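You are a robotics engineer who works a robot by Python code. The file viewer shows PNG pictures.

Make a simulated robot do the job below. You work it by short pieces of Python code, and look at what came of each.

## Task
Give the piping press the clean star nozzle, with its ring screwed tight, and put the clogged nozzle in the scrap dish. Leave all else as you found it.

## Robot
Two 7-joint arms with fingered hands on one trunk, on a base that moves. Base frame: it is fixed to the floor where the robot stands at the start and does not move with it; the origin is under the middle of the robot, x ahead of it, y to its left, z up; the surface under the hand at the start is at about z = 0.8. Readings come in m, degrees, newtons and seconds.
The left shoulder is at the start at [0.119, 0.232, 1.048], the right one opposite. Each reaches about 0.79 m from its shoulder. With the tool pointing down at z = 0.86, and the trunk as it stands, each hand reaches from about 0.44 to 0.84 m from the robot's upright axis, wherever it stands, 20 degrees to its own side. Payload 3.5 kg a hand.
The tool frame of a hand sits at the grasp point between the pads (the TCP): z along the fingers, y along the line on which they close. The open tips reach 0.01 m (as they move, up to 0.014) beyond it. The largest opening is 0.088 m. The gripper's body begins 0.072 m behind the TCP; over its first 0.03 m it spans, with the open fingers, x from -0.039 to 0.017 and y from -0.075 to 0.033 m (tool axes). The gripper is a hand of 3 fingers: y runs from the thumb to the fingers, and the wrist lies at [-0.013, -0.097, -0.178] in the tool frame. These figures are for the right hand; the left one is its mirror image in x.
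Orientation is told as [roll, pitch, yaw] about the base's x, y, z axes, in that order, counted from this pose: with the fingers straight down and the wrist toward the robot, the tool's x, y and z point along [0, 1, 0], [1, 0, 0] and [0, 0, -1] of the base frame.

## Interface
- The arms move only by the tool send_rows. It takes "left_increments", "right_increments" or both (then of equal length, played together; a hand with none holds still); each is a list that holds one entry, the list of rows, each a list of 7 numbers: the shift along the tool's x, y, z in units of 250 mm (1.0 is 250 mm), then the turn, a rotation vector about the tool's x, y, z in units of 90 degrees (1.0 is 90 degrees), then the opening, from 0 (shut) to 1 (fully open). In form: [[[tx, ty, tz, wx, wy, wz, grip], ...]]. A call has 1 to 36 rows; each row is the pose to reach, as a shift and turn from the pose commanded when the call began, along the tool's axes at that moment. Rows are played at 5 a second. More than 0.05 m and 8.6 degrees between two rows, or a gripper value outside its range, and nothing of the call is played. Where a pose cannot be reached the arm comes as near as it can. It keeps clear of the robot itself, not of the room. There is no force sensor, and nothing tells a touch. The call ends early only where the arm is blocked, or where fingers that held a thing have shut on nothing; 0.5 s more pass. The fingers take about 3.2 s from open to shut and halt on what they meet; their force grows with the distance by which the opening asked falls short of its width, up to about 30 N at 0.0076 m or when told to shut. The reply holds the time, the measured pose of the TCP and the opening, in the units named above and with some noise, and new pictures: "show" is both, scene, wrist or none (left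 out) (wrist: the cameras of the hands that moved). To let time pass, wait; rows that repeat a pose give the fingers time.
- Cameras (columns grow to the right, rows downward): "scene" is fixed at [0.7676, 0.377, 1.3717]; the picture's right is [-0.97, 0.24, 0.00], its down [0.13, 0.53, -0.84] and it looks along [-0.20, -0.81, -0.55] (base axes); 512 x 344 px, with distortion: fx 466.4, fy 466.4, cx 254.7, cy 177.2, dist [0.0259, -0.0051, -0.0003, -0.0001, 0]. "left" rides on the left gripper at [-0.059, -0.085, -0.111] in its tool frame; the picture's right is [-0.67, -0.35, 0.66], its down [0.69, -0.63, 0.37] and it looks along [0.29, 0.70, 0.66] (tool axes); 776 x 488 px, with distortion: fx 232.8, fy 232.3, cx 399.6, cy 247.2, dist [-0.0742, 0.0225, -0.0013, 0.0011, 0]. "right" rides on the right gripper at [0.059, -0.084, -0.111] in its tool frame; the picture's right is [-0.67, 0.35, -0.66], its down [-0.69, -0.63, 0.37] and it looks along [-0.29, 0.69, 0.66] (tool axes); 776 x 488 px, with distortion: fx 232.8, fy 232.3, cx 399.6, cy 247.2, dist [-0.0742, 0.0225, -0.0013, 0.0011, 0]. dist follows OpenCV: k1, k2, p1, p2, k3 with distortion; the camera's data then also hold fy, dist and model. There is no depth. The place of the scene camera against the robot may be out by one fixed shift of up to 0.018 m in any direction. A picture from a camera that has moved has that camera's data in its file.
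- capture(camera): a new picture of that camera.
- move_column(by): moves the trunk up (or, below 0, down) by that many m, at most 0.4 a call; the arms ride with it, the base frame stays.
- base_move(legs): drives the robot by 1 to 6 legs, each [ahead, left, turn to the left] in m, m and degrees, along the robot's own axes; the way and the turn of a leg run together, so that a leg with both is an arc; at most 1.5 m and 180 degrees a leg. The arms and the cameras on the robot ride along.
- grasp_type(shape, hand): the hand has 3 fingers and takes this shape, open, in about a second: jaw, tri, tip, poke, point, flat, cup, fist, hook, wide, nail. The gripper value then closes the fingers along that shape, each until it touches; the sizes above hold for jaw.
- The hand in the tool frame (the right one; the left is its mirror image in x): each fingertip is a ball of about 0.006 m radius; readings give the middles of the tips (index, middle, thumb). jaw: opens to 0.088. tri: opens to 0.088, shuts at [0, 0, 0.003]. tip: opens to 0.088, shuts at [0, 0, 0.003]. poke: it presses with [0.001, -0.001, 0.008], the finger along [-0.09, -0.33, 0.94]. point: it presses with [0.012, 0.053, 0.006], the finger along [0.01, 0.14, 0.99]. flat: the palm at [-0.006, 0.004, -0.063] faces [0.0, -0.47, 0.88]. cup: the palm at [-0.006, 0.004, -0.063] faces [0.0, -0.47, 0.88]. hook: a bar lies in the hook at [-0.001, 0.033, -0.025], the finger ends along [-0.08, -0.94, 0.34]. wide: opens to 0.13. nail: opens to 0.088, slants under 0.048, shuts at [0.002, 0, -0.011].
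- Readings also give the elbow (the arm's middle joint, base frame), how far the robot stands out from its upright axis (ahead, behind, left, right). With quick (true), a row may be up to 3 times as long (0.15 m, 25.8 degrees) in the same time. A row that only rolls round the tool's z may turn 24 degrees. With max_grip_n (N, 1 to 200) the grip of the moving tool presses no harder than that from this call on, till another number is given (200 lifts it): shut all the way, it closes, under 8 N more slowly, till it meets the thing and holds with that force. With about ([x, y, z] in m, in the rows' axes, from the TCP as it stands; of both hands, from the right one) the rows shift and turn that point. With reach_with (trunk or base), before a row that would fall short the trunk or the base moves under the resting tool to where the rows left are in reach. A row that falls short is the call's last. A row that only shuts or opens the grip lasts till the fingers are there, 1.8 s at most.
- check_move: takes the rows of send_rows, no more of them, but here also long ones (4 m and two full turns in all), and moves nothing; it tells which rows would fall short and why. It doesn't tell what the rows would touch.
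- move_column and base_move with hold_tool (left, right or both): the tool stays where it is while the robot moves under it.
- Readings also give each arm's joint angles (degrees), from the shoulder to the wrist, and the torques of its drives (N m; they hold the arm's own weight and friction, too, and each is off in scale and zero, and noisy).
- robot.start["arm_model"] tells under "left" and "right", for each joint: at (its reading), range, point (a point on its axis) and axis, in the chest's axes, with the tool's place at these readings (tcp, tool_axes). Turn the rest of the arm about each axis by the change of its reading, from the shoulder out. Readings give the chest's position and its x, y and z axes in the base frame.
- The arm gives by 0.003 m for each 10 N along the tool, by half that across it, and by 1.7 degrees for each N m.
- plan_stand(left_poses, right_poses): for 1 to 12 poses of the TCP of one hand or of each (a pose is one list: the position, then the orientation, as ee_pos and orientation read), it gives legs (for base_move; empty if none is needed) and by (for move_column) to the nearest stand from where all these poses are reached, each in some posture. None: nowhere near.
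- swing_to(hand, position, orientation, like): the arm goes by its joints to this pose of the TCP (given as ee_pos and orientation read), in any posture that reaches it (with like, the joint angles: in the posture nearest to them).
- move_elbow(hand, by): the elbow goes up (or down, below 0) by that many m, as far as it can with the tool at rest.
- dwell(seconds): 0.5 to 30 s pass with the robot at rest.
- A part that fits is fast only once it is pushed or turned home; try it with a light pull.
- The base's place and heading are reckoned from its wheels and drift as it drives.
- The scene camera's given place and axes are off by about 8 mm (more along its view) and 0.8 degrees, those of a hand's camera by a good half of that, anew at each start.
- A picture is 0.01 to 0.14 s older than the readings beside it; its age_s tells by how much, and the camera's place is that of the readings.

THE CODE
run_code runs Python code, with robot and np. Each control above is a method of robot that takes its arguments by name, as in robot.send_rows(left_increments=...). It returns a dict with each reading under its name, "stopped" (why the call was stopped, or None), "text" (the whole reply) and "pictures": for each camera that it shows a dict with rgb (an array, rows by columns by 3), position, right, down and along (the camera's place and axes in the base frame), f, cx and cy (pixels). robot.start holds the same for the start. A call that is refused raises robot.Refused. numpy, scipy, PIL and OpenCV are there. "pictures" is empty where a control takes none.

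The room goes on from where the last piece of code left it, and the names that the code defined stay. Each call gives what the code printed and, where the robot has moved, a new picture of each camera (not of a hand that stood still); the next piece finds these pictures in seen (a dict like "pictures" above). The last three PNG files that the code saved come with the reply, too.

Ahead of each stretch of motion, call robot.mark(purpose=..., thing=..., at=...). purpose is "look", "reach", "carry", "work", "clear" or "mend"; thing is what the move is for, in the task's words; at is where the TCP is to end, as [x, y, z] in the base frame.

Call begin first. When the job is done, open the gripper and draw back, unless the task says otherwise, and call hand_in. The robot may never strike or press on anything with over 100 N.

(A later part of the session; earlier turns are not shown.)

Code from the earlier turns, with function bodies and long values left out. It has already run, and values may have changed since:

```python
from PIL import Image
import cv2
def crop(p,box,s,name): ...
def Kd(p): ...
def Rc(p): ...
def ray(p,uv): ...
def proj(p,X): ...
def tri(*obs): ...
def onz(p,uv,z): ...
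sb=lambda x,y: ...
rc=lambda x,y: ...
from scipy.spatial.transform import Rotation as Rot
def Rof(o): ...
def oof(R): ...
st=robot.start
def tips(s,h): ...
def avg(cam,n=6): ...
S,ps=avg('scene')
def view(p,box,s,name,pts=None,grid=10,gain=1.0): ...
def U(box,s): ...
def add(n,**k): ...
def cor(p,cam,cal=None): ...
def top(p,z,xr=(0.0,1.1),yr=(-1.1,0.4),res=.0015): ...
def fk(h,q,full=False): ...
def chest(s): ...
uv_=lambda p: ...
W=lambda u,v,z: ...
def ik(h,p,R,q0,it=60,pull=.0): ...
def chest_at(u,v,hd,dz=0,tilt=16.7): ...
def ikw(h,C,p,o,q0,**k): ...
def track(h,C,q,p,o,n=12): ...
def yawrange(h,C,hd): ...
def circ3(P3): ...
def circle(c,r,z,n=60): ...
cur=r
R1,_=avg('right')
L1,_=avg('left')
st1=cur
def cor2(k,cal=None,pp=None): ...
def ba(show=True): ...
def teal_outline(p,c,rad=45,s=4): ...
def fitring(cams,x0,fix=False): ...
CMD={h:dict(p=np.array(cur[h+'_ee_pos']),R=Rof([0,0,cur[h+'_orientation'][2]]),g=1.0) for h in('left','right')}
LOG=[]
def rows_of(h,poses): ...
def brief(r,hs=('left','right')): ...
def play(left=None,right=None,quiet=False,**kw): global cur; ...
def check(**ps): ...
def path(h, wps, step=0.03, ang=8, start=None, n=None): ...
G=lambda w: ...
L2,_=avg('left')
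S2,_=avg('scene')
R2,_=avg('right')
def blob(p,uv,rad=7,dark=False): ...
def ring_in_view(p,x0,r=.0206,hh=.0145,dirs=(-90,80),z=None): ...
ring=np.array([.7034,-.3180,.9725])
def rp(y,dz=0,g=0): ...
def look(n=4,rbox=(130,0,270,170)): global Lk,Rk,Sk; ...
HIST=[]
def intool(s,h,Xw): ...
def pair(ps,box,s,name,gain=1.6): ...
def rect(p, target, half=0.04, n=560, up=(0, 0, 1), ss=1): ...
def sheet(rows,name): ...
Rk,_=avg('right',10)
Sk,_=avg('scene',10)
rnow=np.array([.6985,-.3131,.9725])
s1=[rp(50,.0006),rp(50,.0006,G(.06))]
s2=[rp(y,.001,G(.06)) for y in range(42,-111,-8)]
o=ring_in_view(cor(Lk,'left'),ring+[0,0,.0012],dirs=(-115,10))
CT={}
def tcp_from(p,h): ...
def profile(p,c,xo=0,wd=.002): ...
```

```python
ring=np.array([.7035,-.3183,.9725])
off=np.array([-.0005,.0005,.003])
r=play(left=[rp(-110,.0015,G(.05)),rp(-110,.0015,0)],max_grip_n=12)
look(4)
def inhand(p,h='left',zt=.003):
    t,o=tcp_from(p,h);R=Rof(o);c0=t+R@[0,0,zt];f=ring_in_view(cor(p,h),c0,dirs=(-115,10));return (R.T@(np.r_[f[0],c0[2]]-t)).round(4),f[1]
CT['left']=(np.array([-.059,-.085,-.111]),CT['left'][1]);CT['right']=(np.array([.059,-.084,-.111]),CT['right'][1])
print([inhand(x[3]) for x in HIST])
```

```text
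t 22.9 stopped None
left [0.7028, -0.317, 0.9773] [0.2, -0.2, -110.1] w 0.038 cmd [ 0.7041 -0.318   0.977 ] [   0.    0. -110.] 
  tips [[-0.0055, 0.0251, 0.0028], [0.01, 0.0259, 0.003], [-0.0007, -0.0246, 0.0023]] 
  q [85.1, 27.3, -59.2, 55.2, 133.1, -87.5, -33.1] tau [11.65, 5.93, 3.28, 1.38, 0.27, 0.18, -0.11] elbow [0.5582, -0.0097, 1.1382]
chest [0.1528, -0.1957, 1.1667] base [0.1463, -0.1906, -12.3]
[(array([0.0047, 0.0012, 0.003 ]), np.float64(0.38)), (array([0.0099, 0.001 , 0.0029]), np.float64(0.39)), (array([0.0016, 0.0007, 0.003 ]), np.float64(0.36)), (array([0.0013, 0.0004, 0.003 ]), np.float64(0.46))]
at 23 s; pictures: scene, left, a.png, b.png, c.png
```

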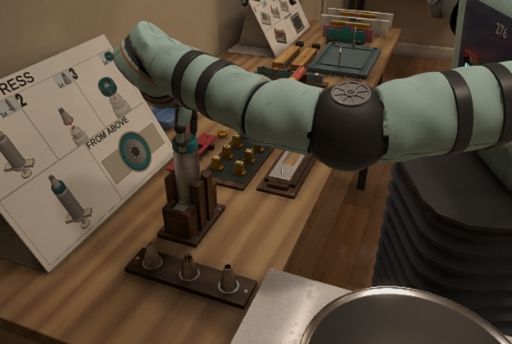

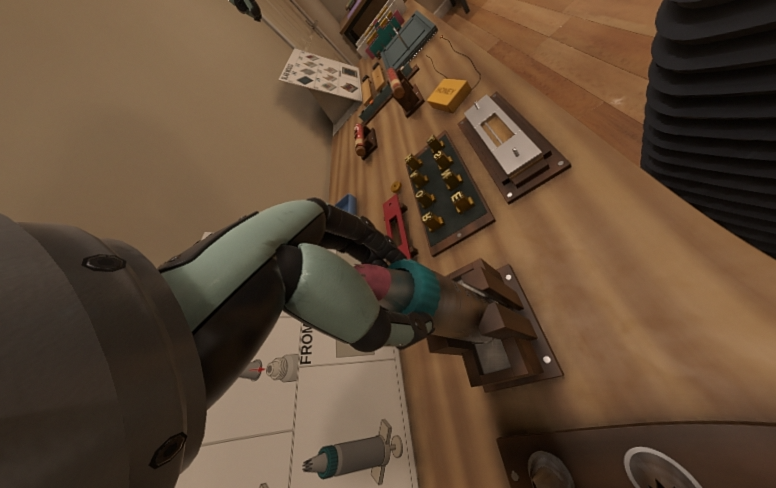

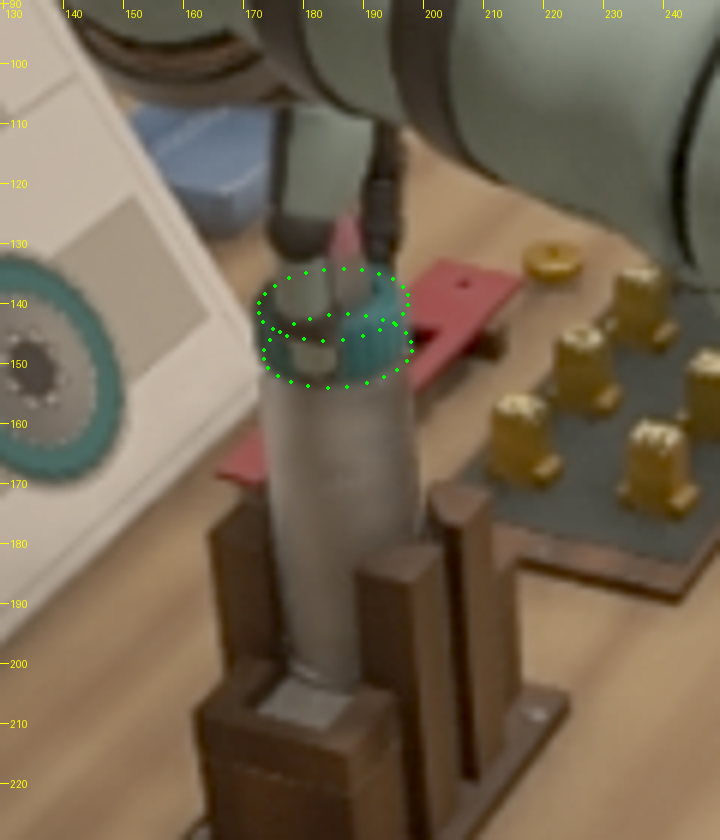

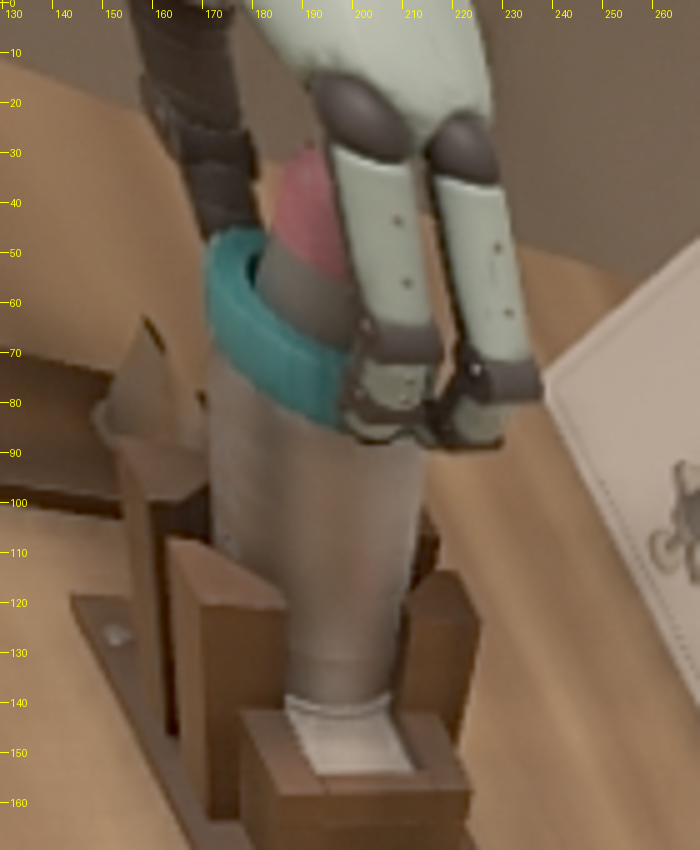

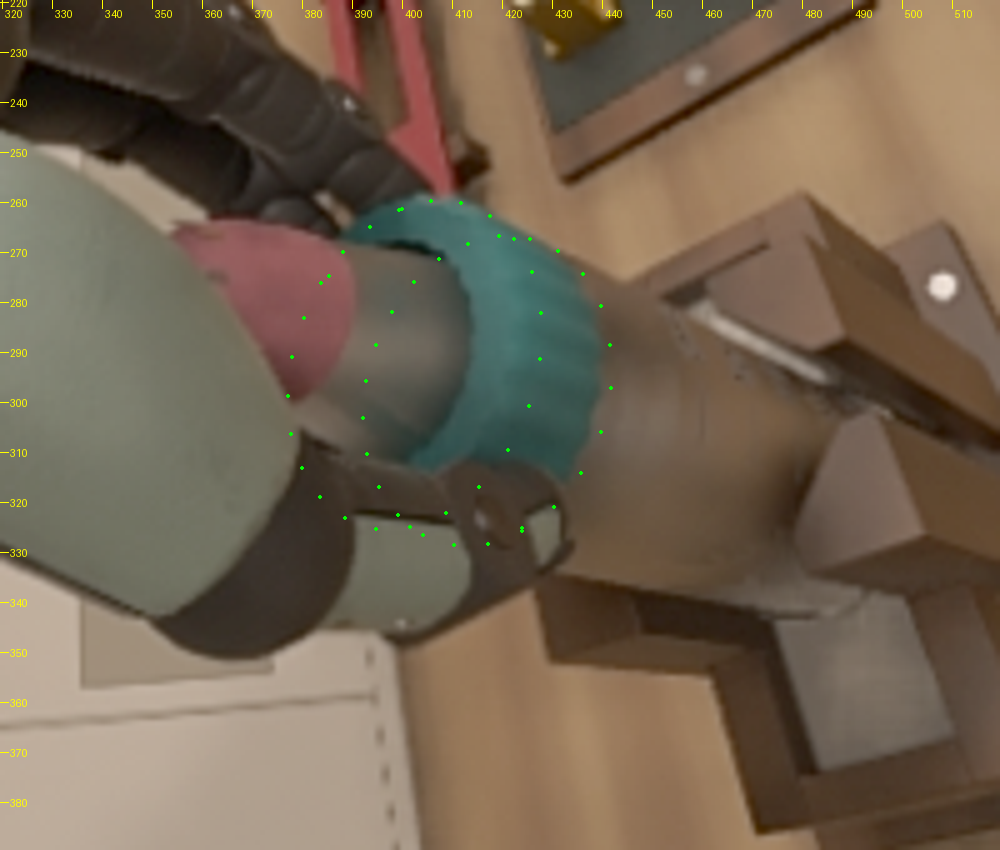

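```python
CMD['left']['p']=CMD['left']['p']+[-.0015,.0005,0]
off=np.array([.0012,.0004,.003])
robot.mark(purpose='work',thing='ring of the piping press',at=list(rp(50,.0035)[0]))
r=play(left=[rp(y,.0015+.002*(y+110)/160) for y in range(-102,51,8)])
look(8);print(inhand(Lk),tcp_from(Lk,'left'))
def cmp(i,j,dz=.0,half=.045,name='a.png'):
    sheet([[rect(cor(HIST[k][2],'right'),ring+[0,0,dz],half,n=480),rect(cor(HIST[k][1],'scene'),ring+[0,0,dz],half,n=480),rect(cor(HIST[k][3],'left'),ring+[0,0,dz],half,n=480)] for k in(i,j)],name)
cmp(1,-1,.005);cmp(1,-1,-.11,.06,'b.png')
```

```text
t 27.5 stopped None
left [0.7034, -0.319, 0.9792] [0.2, 0.3, 49.9] w 0.0368 cmd [ 0.7042 -0.3194  0.979 ] [ 0.  0. 50.] 
  tips [[-0.0043, 0.0234, 0.0027], [0.0087, 0.0264, 0.0031], [-0.0007, -0.0246, 0.0023]] 
  q [110.5, 10.8, -100.7, 54.2, 124.8, -115.8, 163.9] tau [11.18, 8.1, 2.04, -1.38, -0.41, -0.22, -0.14] elbow [0.5208, -0.126, 1.2282]
chest [0.1526, -0.196, 1.1659] base [0.1463, -0.1906, -12.3]
(array([ 0.0017, -0.0005,  0.003 ]), np.float64(0.73)) (array([ 0.7038, -0.3176,  0.9793]), array([1.800e-01, 3.000e-02, 5.013e+01]))
at 27 s; pictures: scene, left, c.png, a.png, b.png
```

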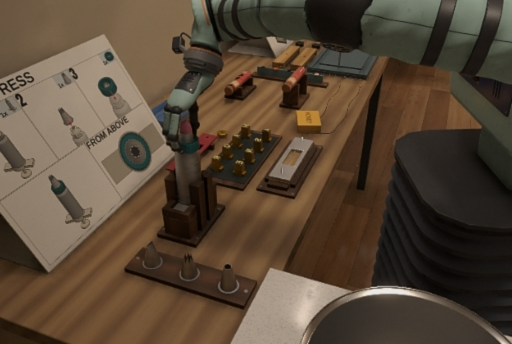

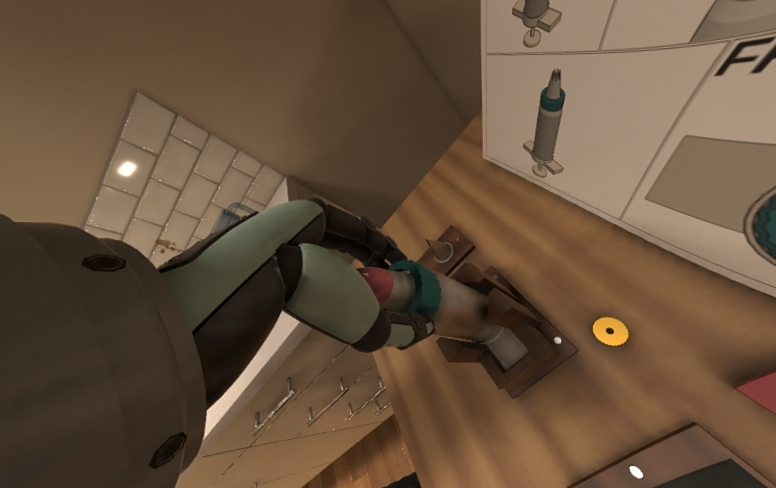

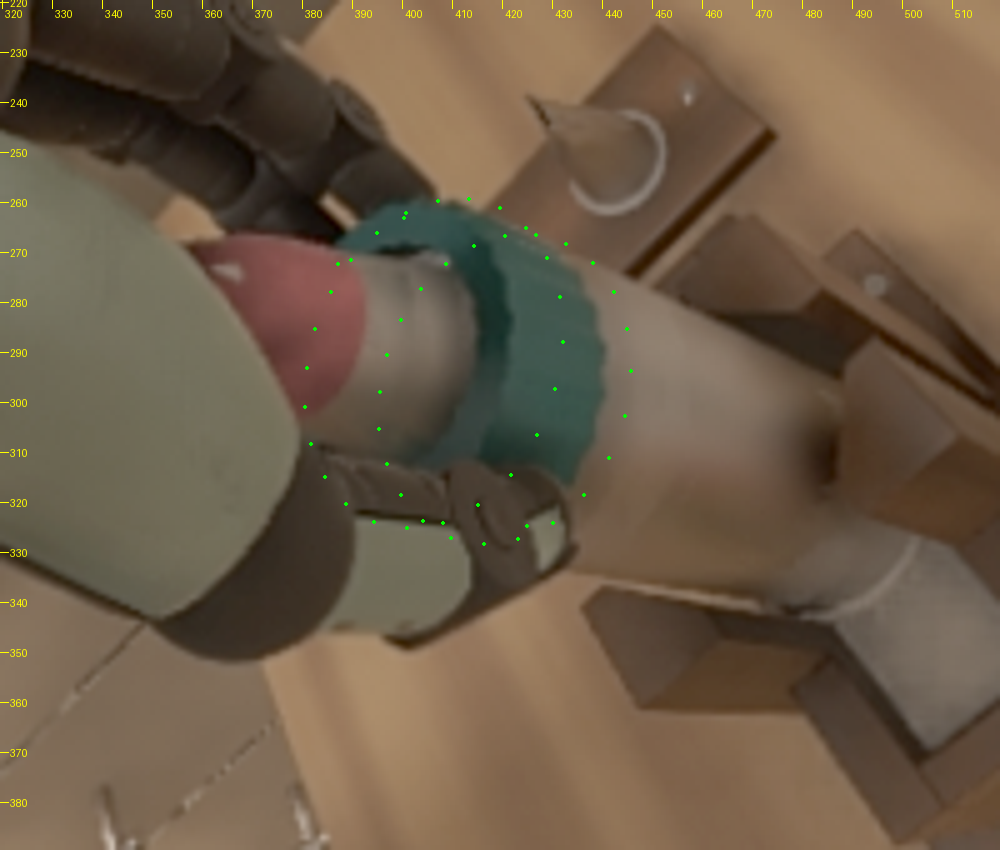

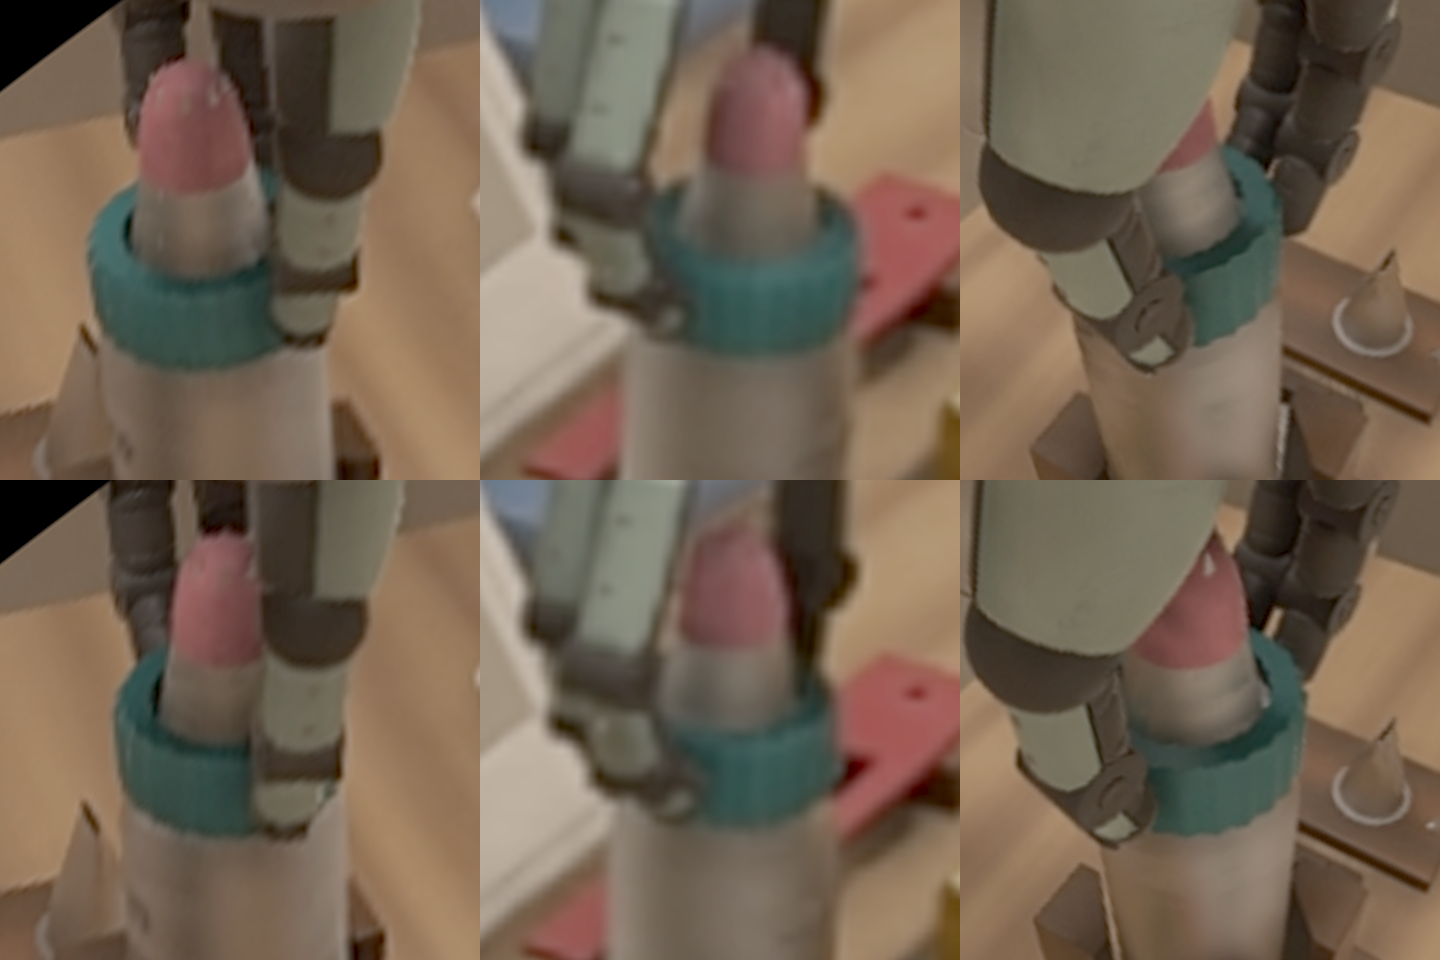

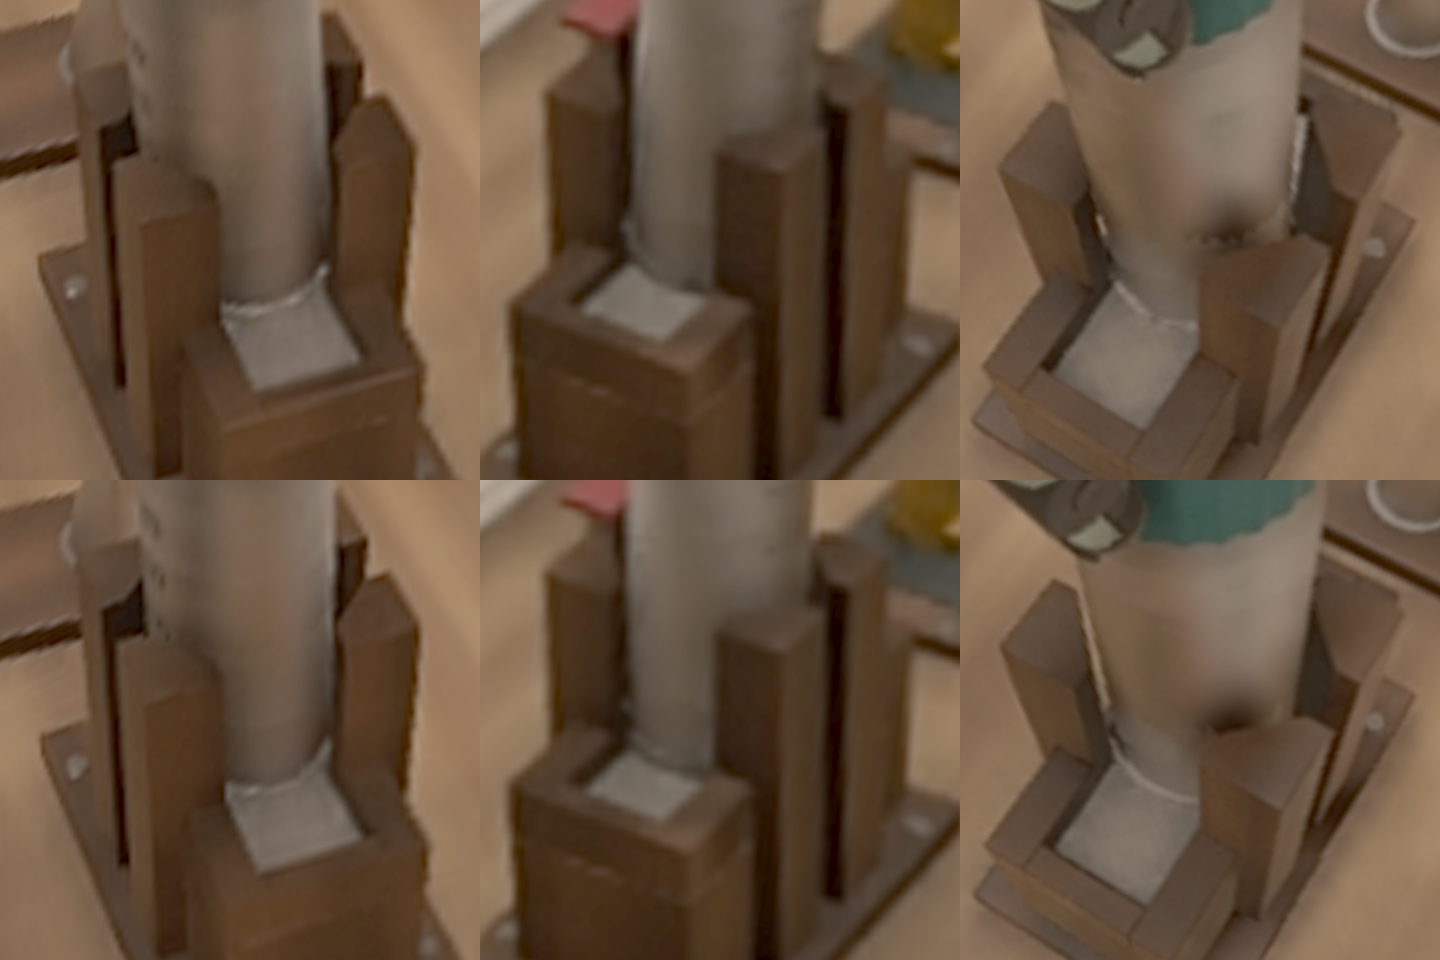

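```python
r=play(left=[rp(50,.005),rp(50,.0065)])
look(8);print(inhand(Lk),tcp_from(Lk,'left'))
cmp(-2,-1,.005);cmp(-2,-1,-.11,.06,'b.png')
```

```text
t 28.3 stopped None
left [0.7051, -0.3185, 0.9811] [0.2, 0.2, 49.9] w 0.0361 cmd [ 0.7042 -0.3194  0.982 ] [ 0.  0. 50.] 
  tips [[-0.0043, 0.0234, 0.0027], [0.009, 0.0247, 0.0026], [-0.0007, -0.0246, 0.0023]] 
  q [110.7, 10.9, -100.7, 54.2, 125.1, -116.1, 163.9] tau [11.83, 7.23, 2.33, -1.82, -0.47, -0.32, -0.11] elbow [0.5201, -0.1283, 1.2308]
chest [0.1529, -0.1958, 1.1659] base [0.1463, -0.1906, -12.3]
(array([ 0.0021, -0.0006,  0.003 ]), np.float64(0.6)) (array([ 0.703 , -0.3187,  0.9824]), array([ 0.26,  0.17, 50.12]))
at 28 s; pictures: scene, c.png, a.png, b.png
```

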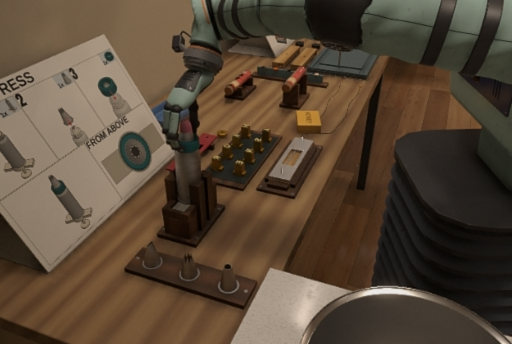

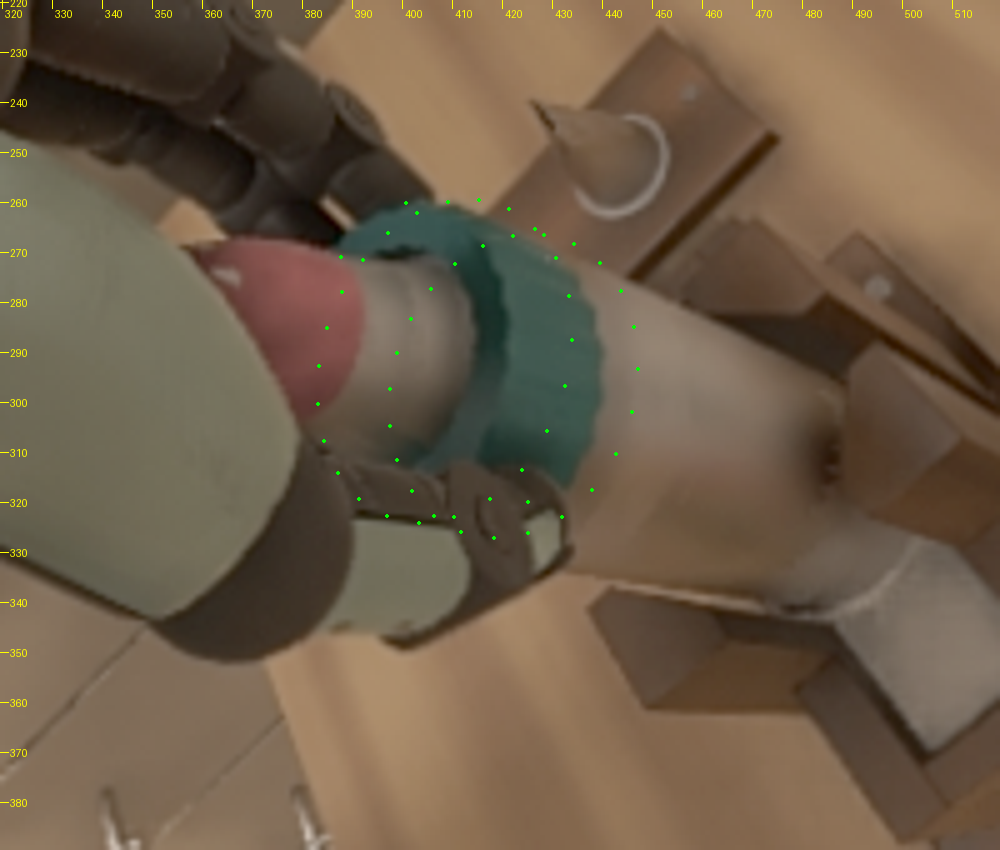

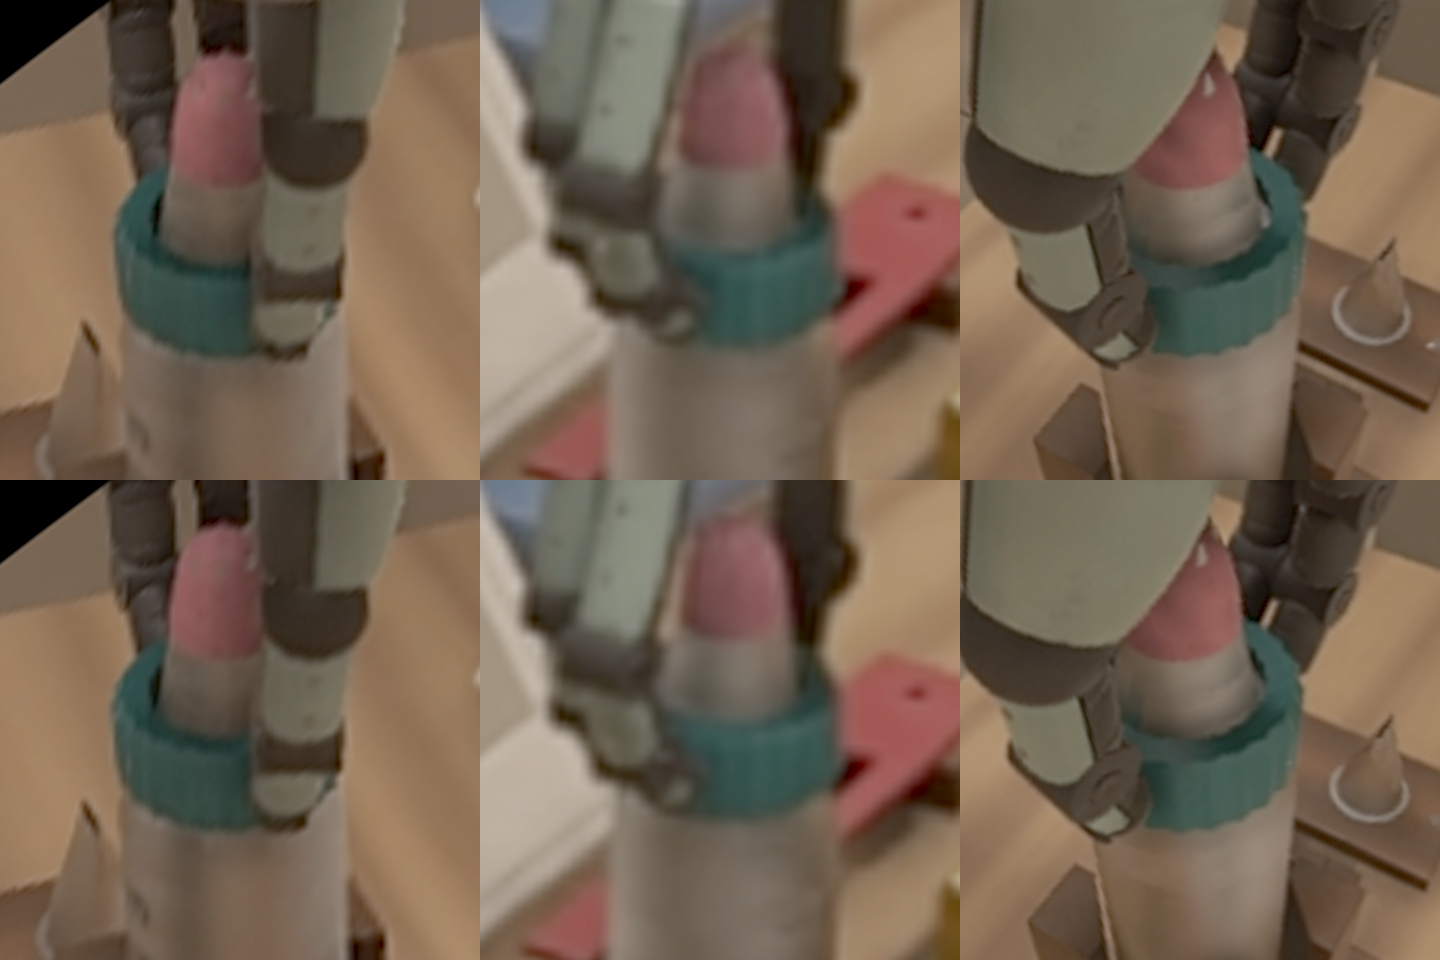

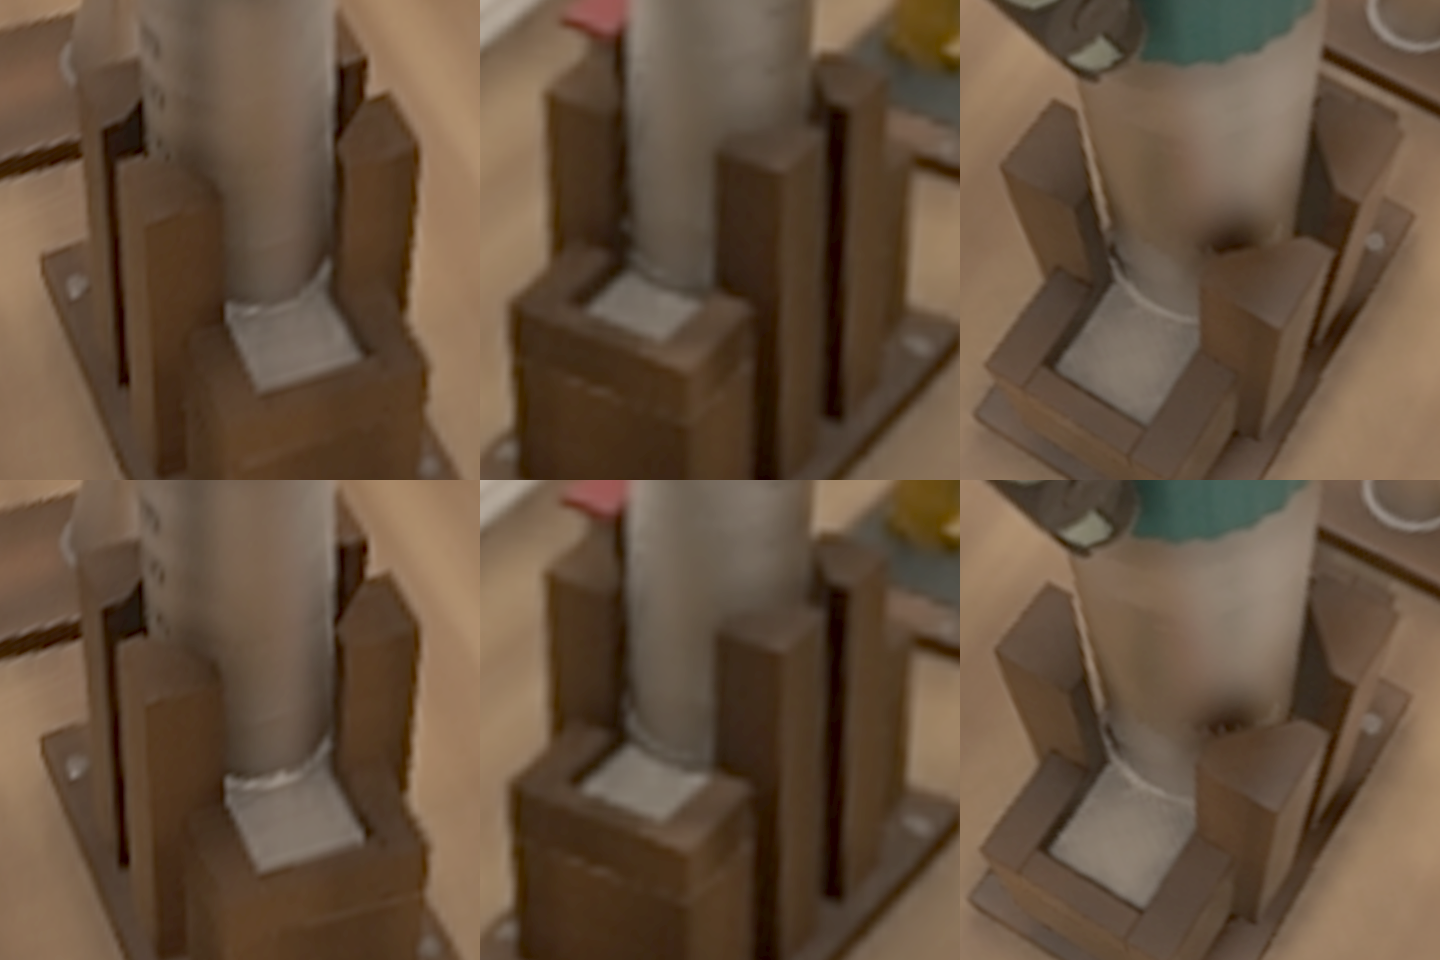

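```python
def toolview(p,h='left',c=(0,0,0),half=.035,n=480):
    t,o=tcp_from(p,h);R=Rof(o);return rect(cor(p,h),t+R@np.array(c),half,n,up=-R[:,2])
sheet([[toolview(HIST[k][3]) for k in(0,1,2)],[toolview(HIST[k][3]) for k in(3,4,5)]],'a.png')
view(L1,(400,10,540,145),8,'b.png',gain=1.3)
view(HIST[4][3],(476,0,776,200),4,'c.png',gain=1.3)
```

```text
at 28 s; pictures: a.png, b.png, c.png
```

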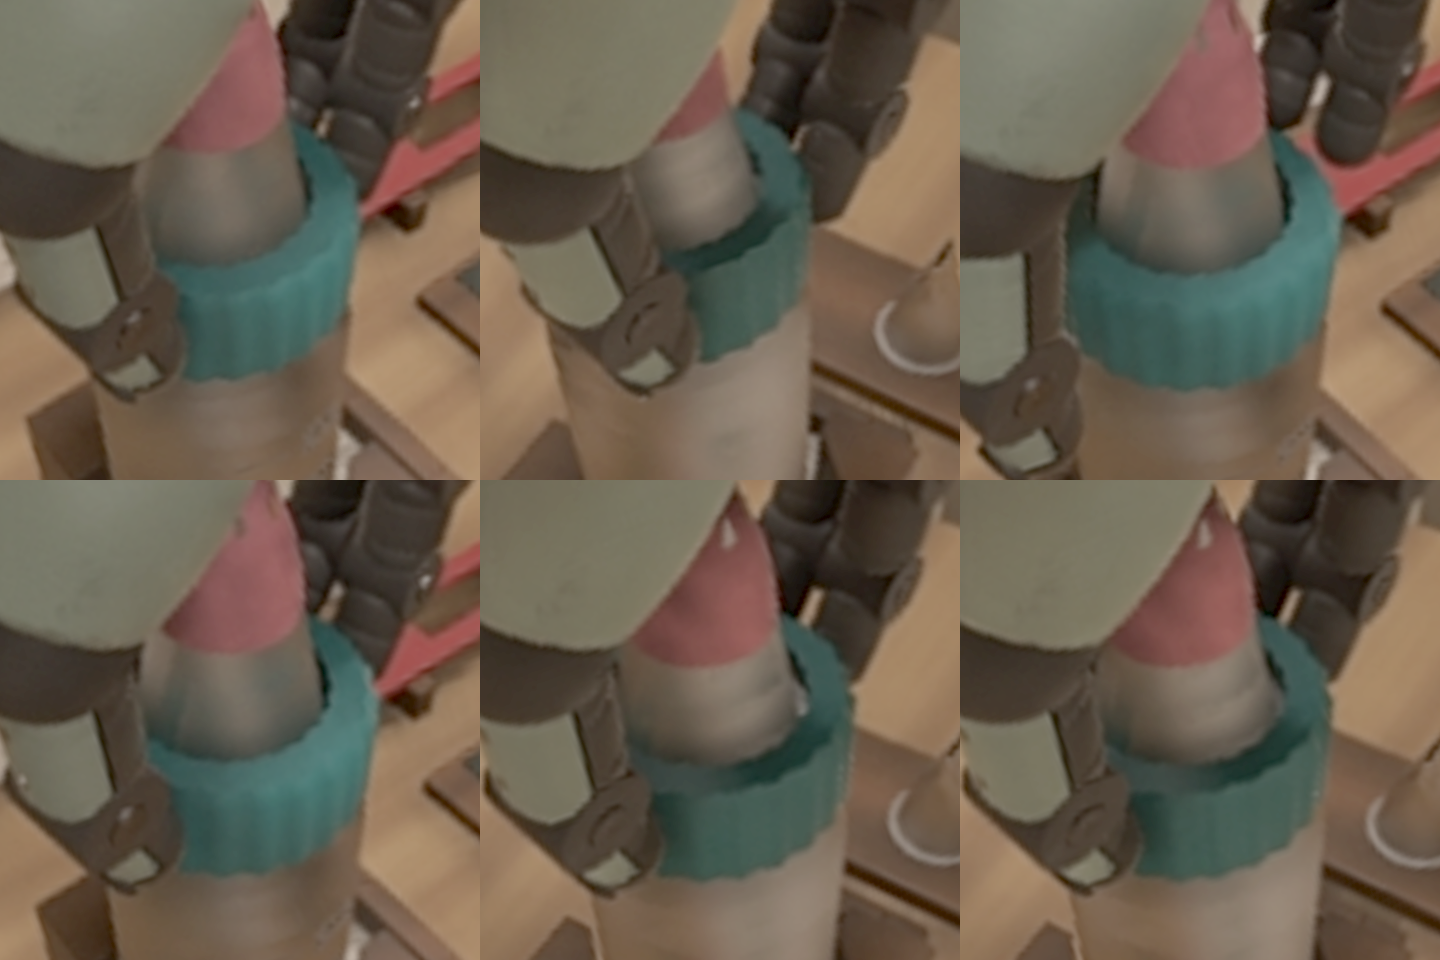

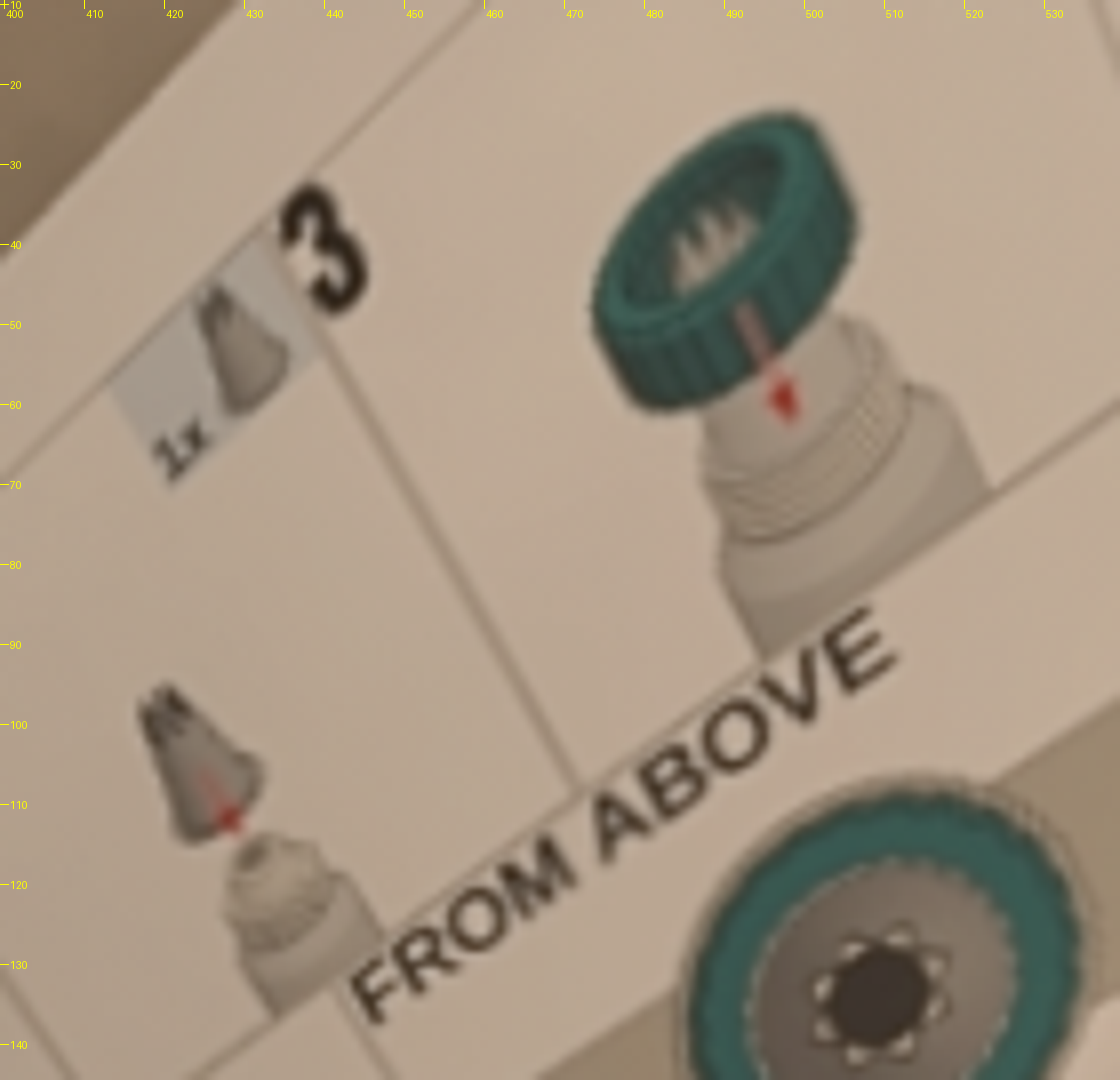

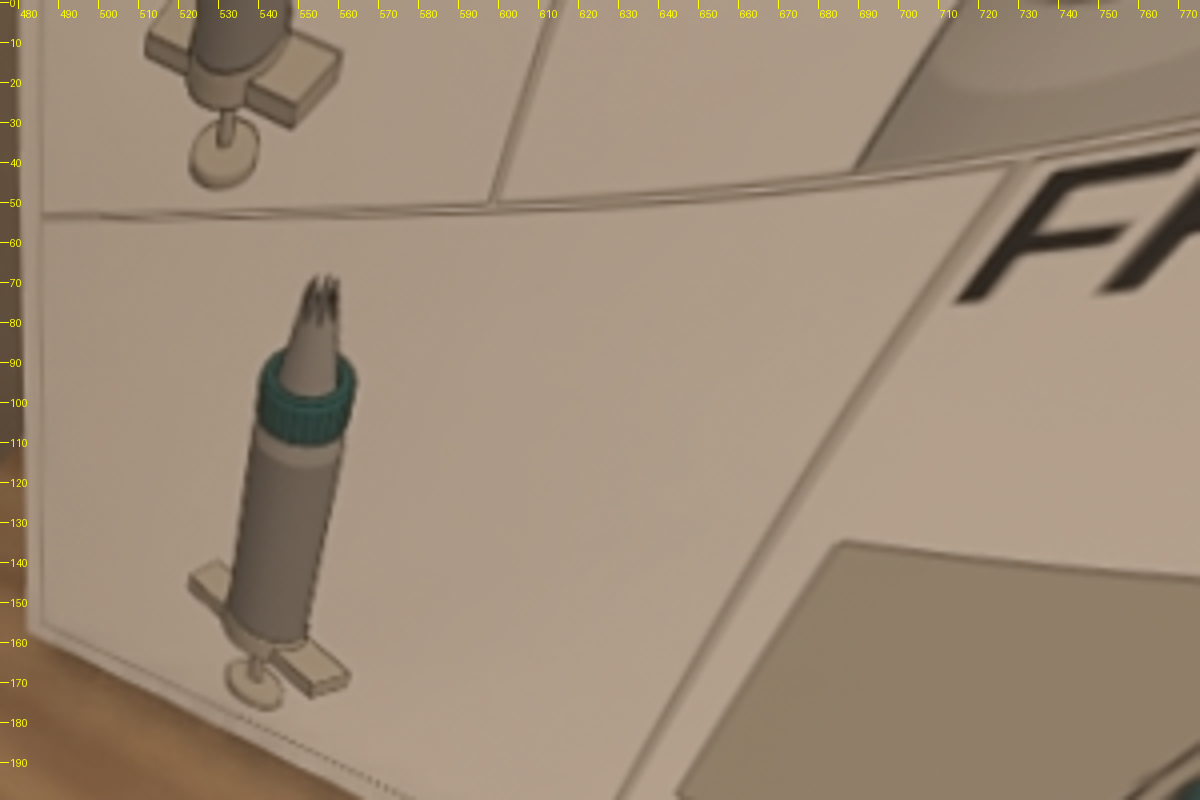

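```python
robot.mark(purpose='work',thing='ring of the piping press',at=list(rp(-110,.003)[0]))
r=play(left=[rp(50,.003),rp(50,.003,G(.057))]+[rp(y,.003,G(.057 if y>-100 else .051)) for y in range(42,-111,-8)]+[rp(-110,.003,0)])
look(4);c_,e_=inhand(Lk);print(c_,e_)
if r['stopped'] is None and .034<r['left_width']<.042 and np.linalg.norm(c_[:2]-off[:2])<.002:
    robot.mark(purpose='work',thing='ring of the piping press',at=list(rp(50,.008)[0]))
    r=play(left=[rp(y,.003+.002*(y+110)/160+.003*max(0,(y-26)/24)) for y in range(-102,51,8)])
    look(8);print(inhand(Lk))
sheet([[toolview(HIST[k][3]) for k in(4,-2,-1)]],'c.png');cmp(4,-1,.005);cmp(4,-1,-.11,.06,'b.png')
```

```text
t 35.2 stopped None
left [0.7031, -0.3172, 0.9785] [0.2, -0.2, -110.0] w 0.0353 cmd [ 0.7025 -0.3175  0.9785] [   0.    0. -110.] 
  tips [[-0.0066, 0.0236, 0.0031], [0.0108, 0.0239, 0.0038], [-0.0001, -0.0248, 0.0022]] 
  q [86.2, 28.0, -61.2, 55.7, 134.6, -86.4, -33.3] tau [11.51, 6.46, 3.08, 1.03, 0.19, 0.18, -0.13] elbow [0.5601, -0.0096, 1.1458]
chest [0.1538, -0.1957, 1.1659] base [0.1463, -0.1906, -12.3]
[ 0.001  -0.0012  0.003 ] 0.54
t 39.8 stopped None
left [0.7045, -0.3191, 0.9824] [0.0, -0.3, 49.8] w 0.0334 cmd [ 0.7042 -0.3194  0.9835] [ 0.  0. 50.] 
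  tips [[-0.0043, 0.0218, 0.0033], [0.0089, 0.0237, 0.0037], [0.0002, -0.0254, 0.0027]] 
  q [112.6, 10.8, -103.7, 55.0, 126.8, -113.7, 163.1] tau [11.97, 8.17, 1.94, -1.96, -0.46, -0.28, -0.07] elbow [0.5175, -0.1284, 1.2381]
chest [0.1525, -0.1959, 1.1666] base [0.1463, -0.1906, -12.3]
(array([ 0.0019, -0.0024,  0.003 ]), np.float64(0.53))
at 40 s; pictures: scene, c.png, a.png, b.png
```

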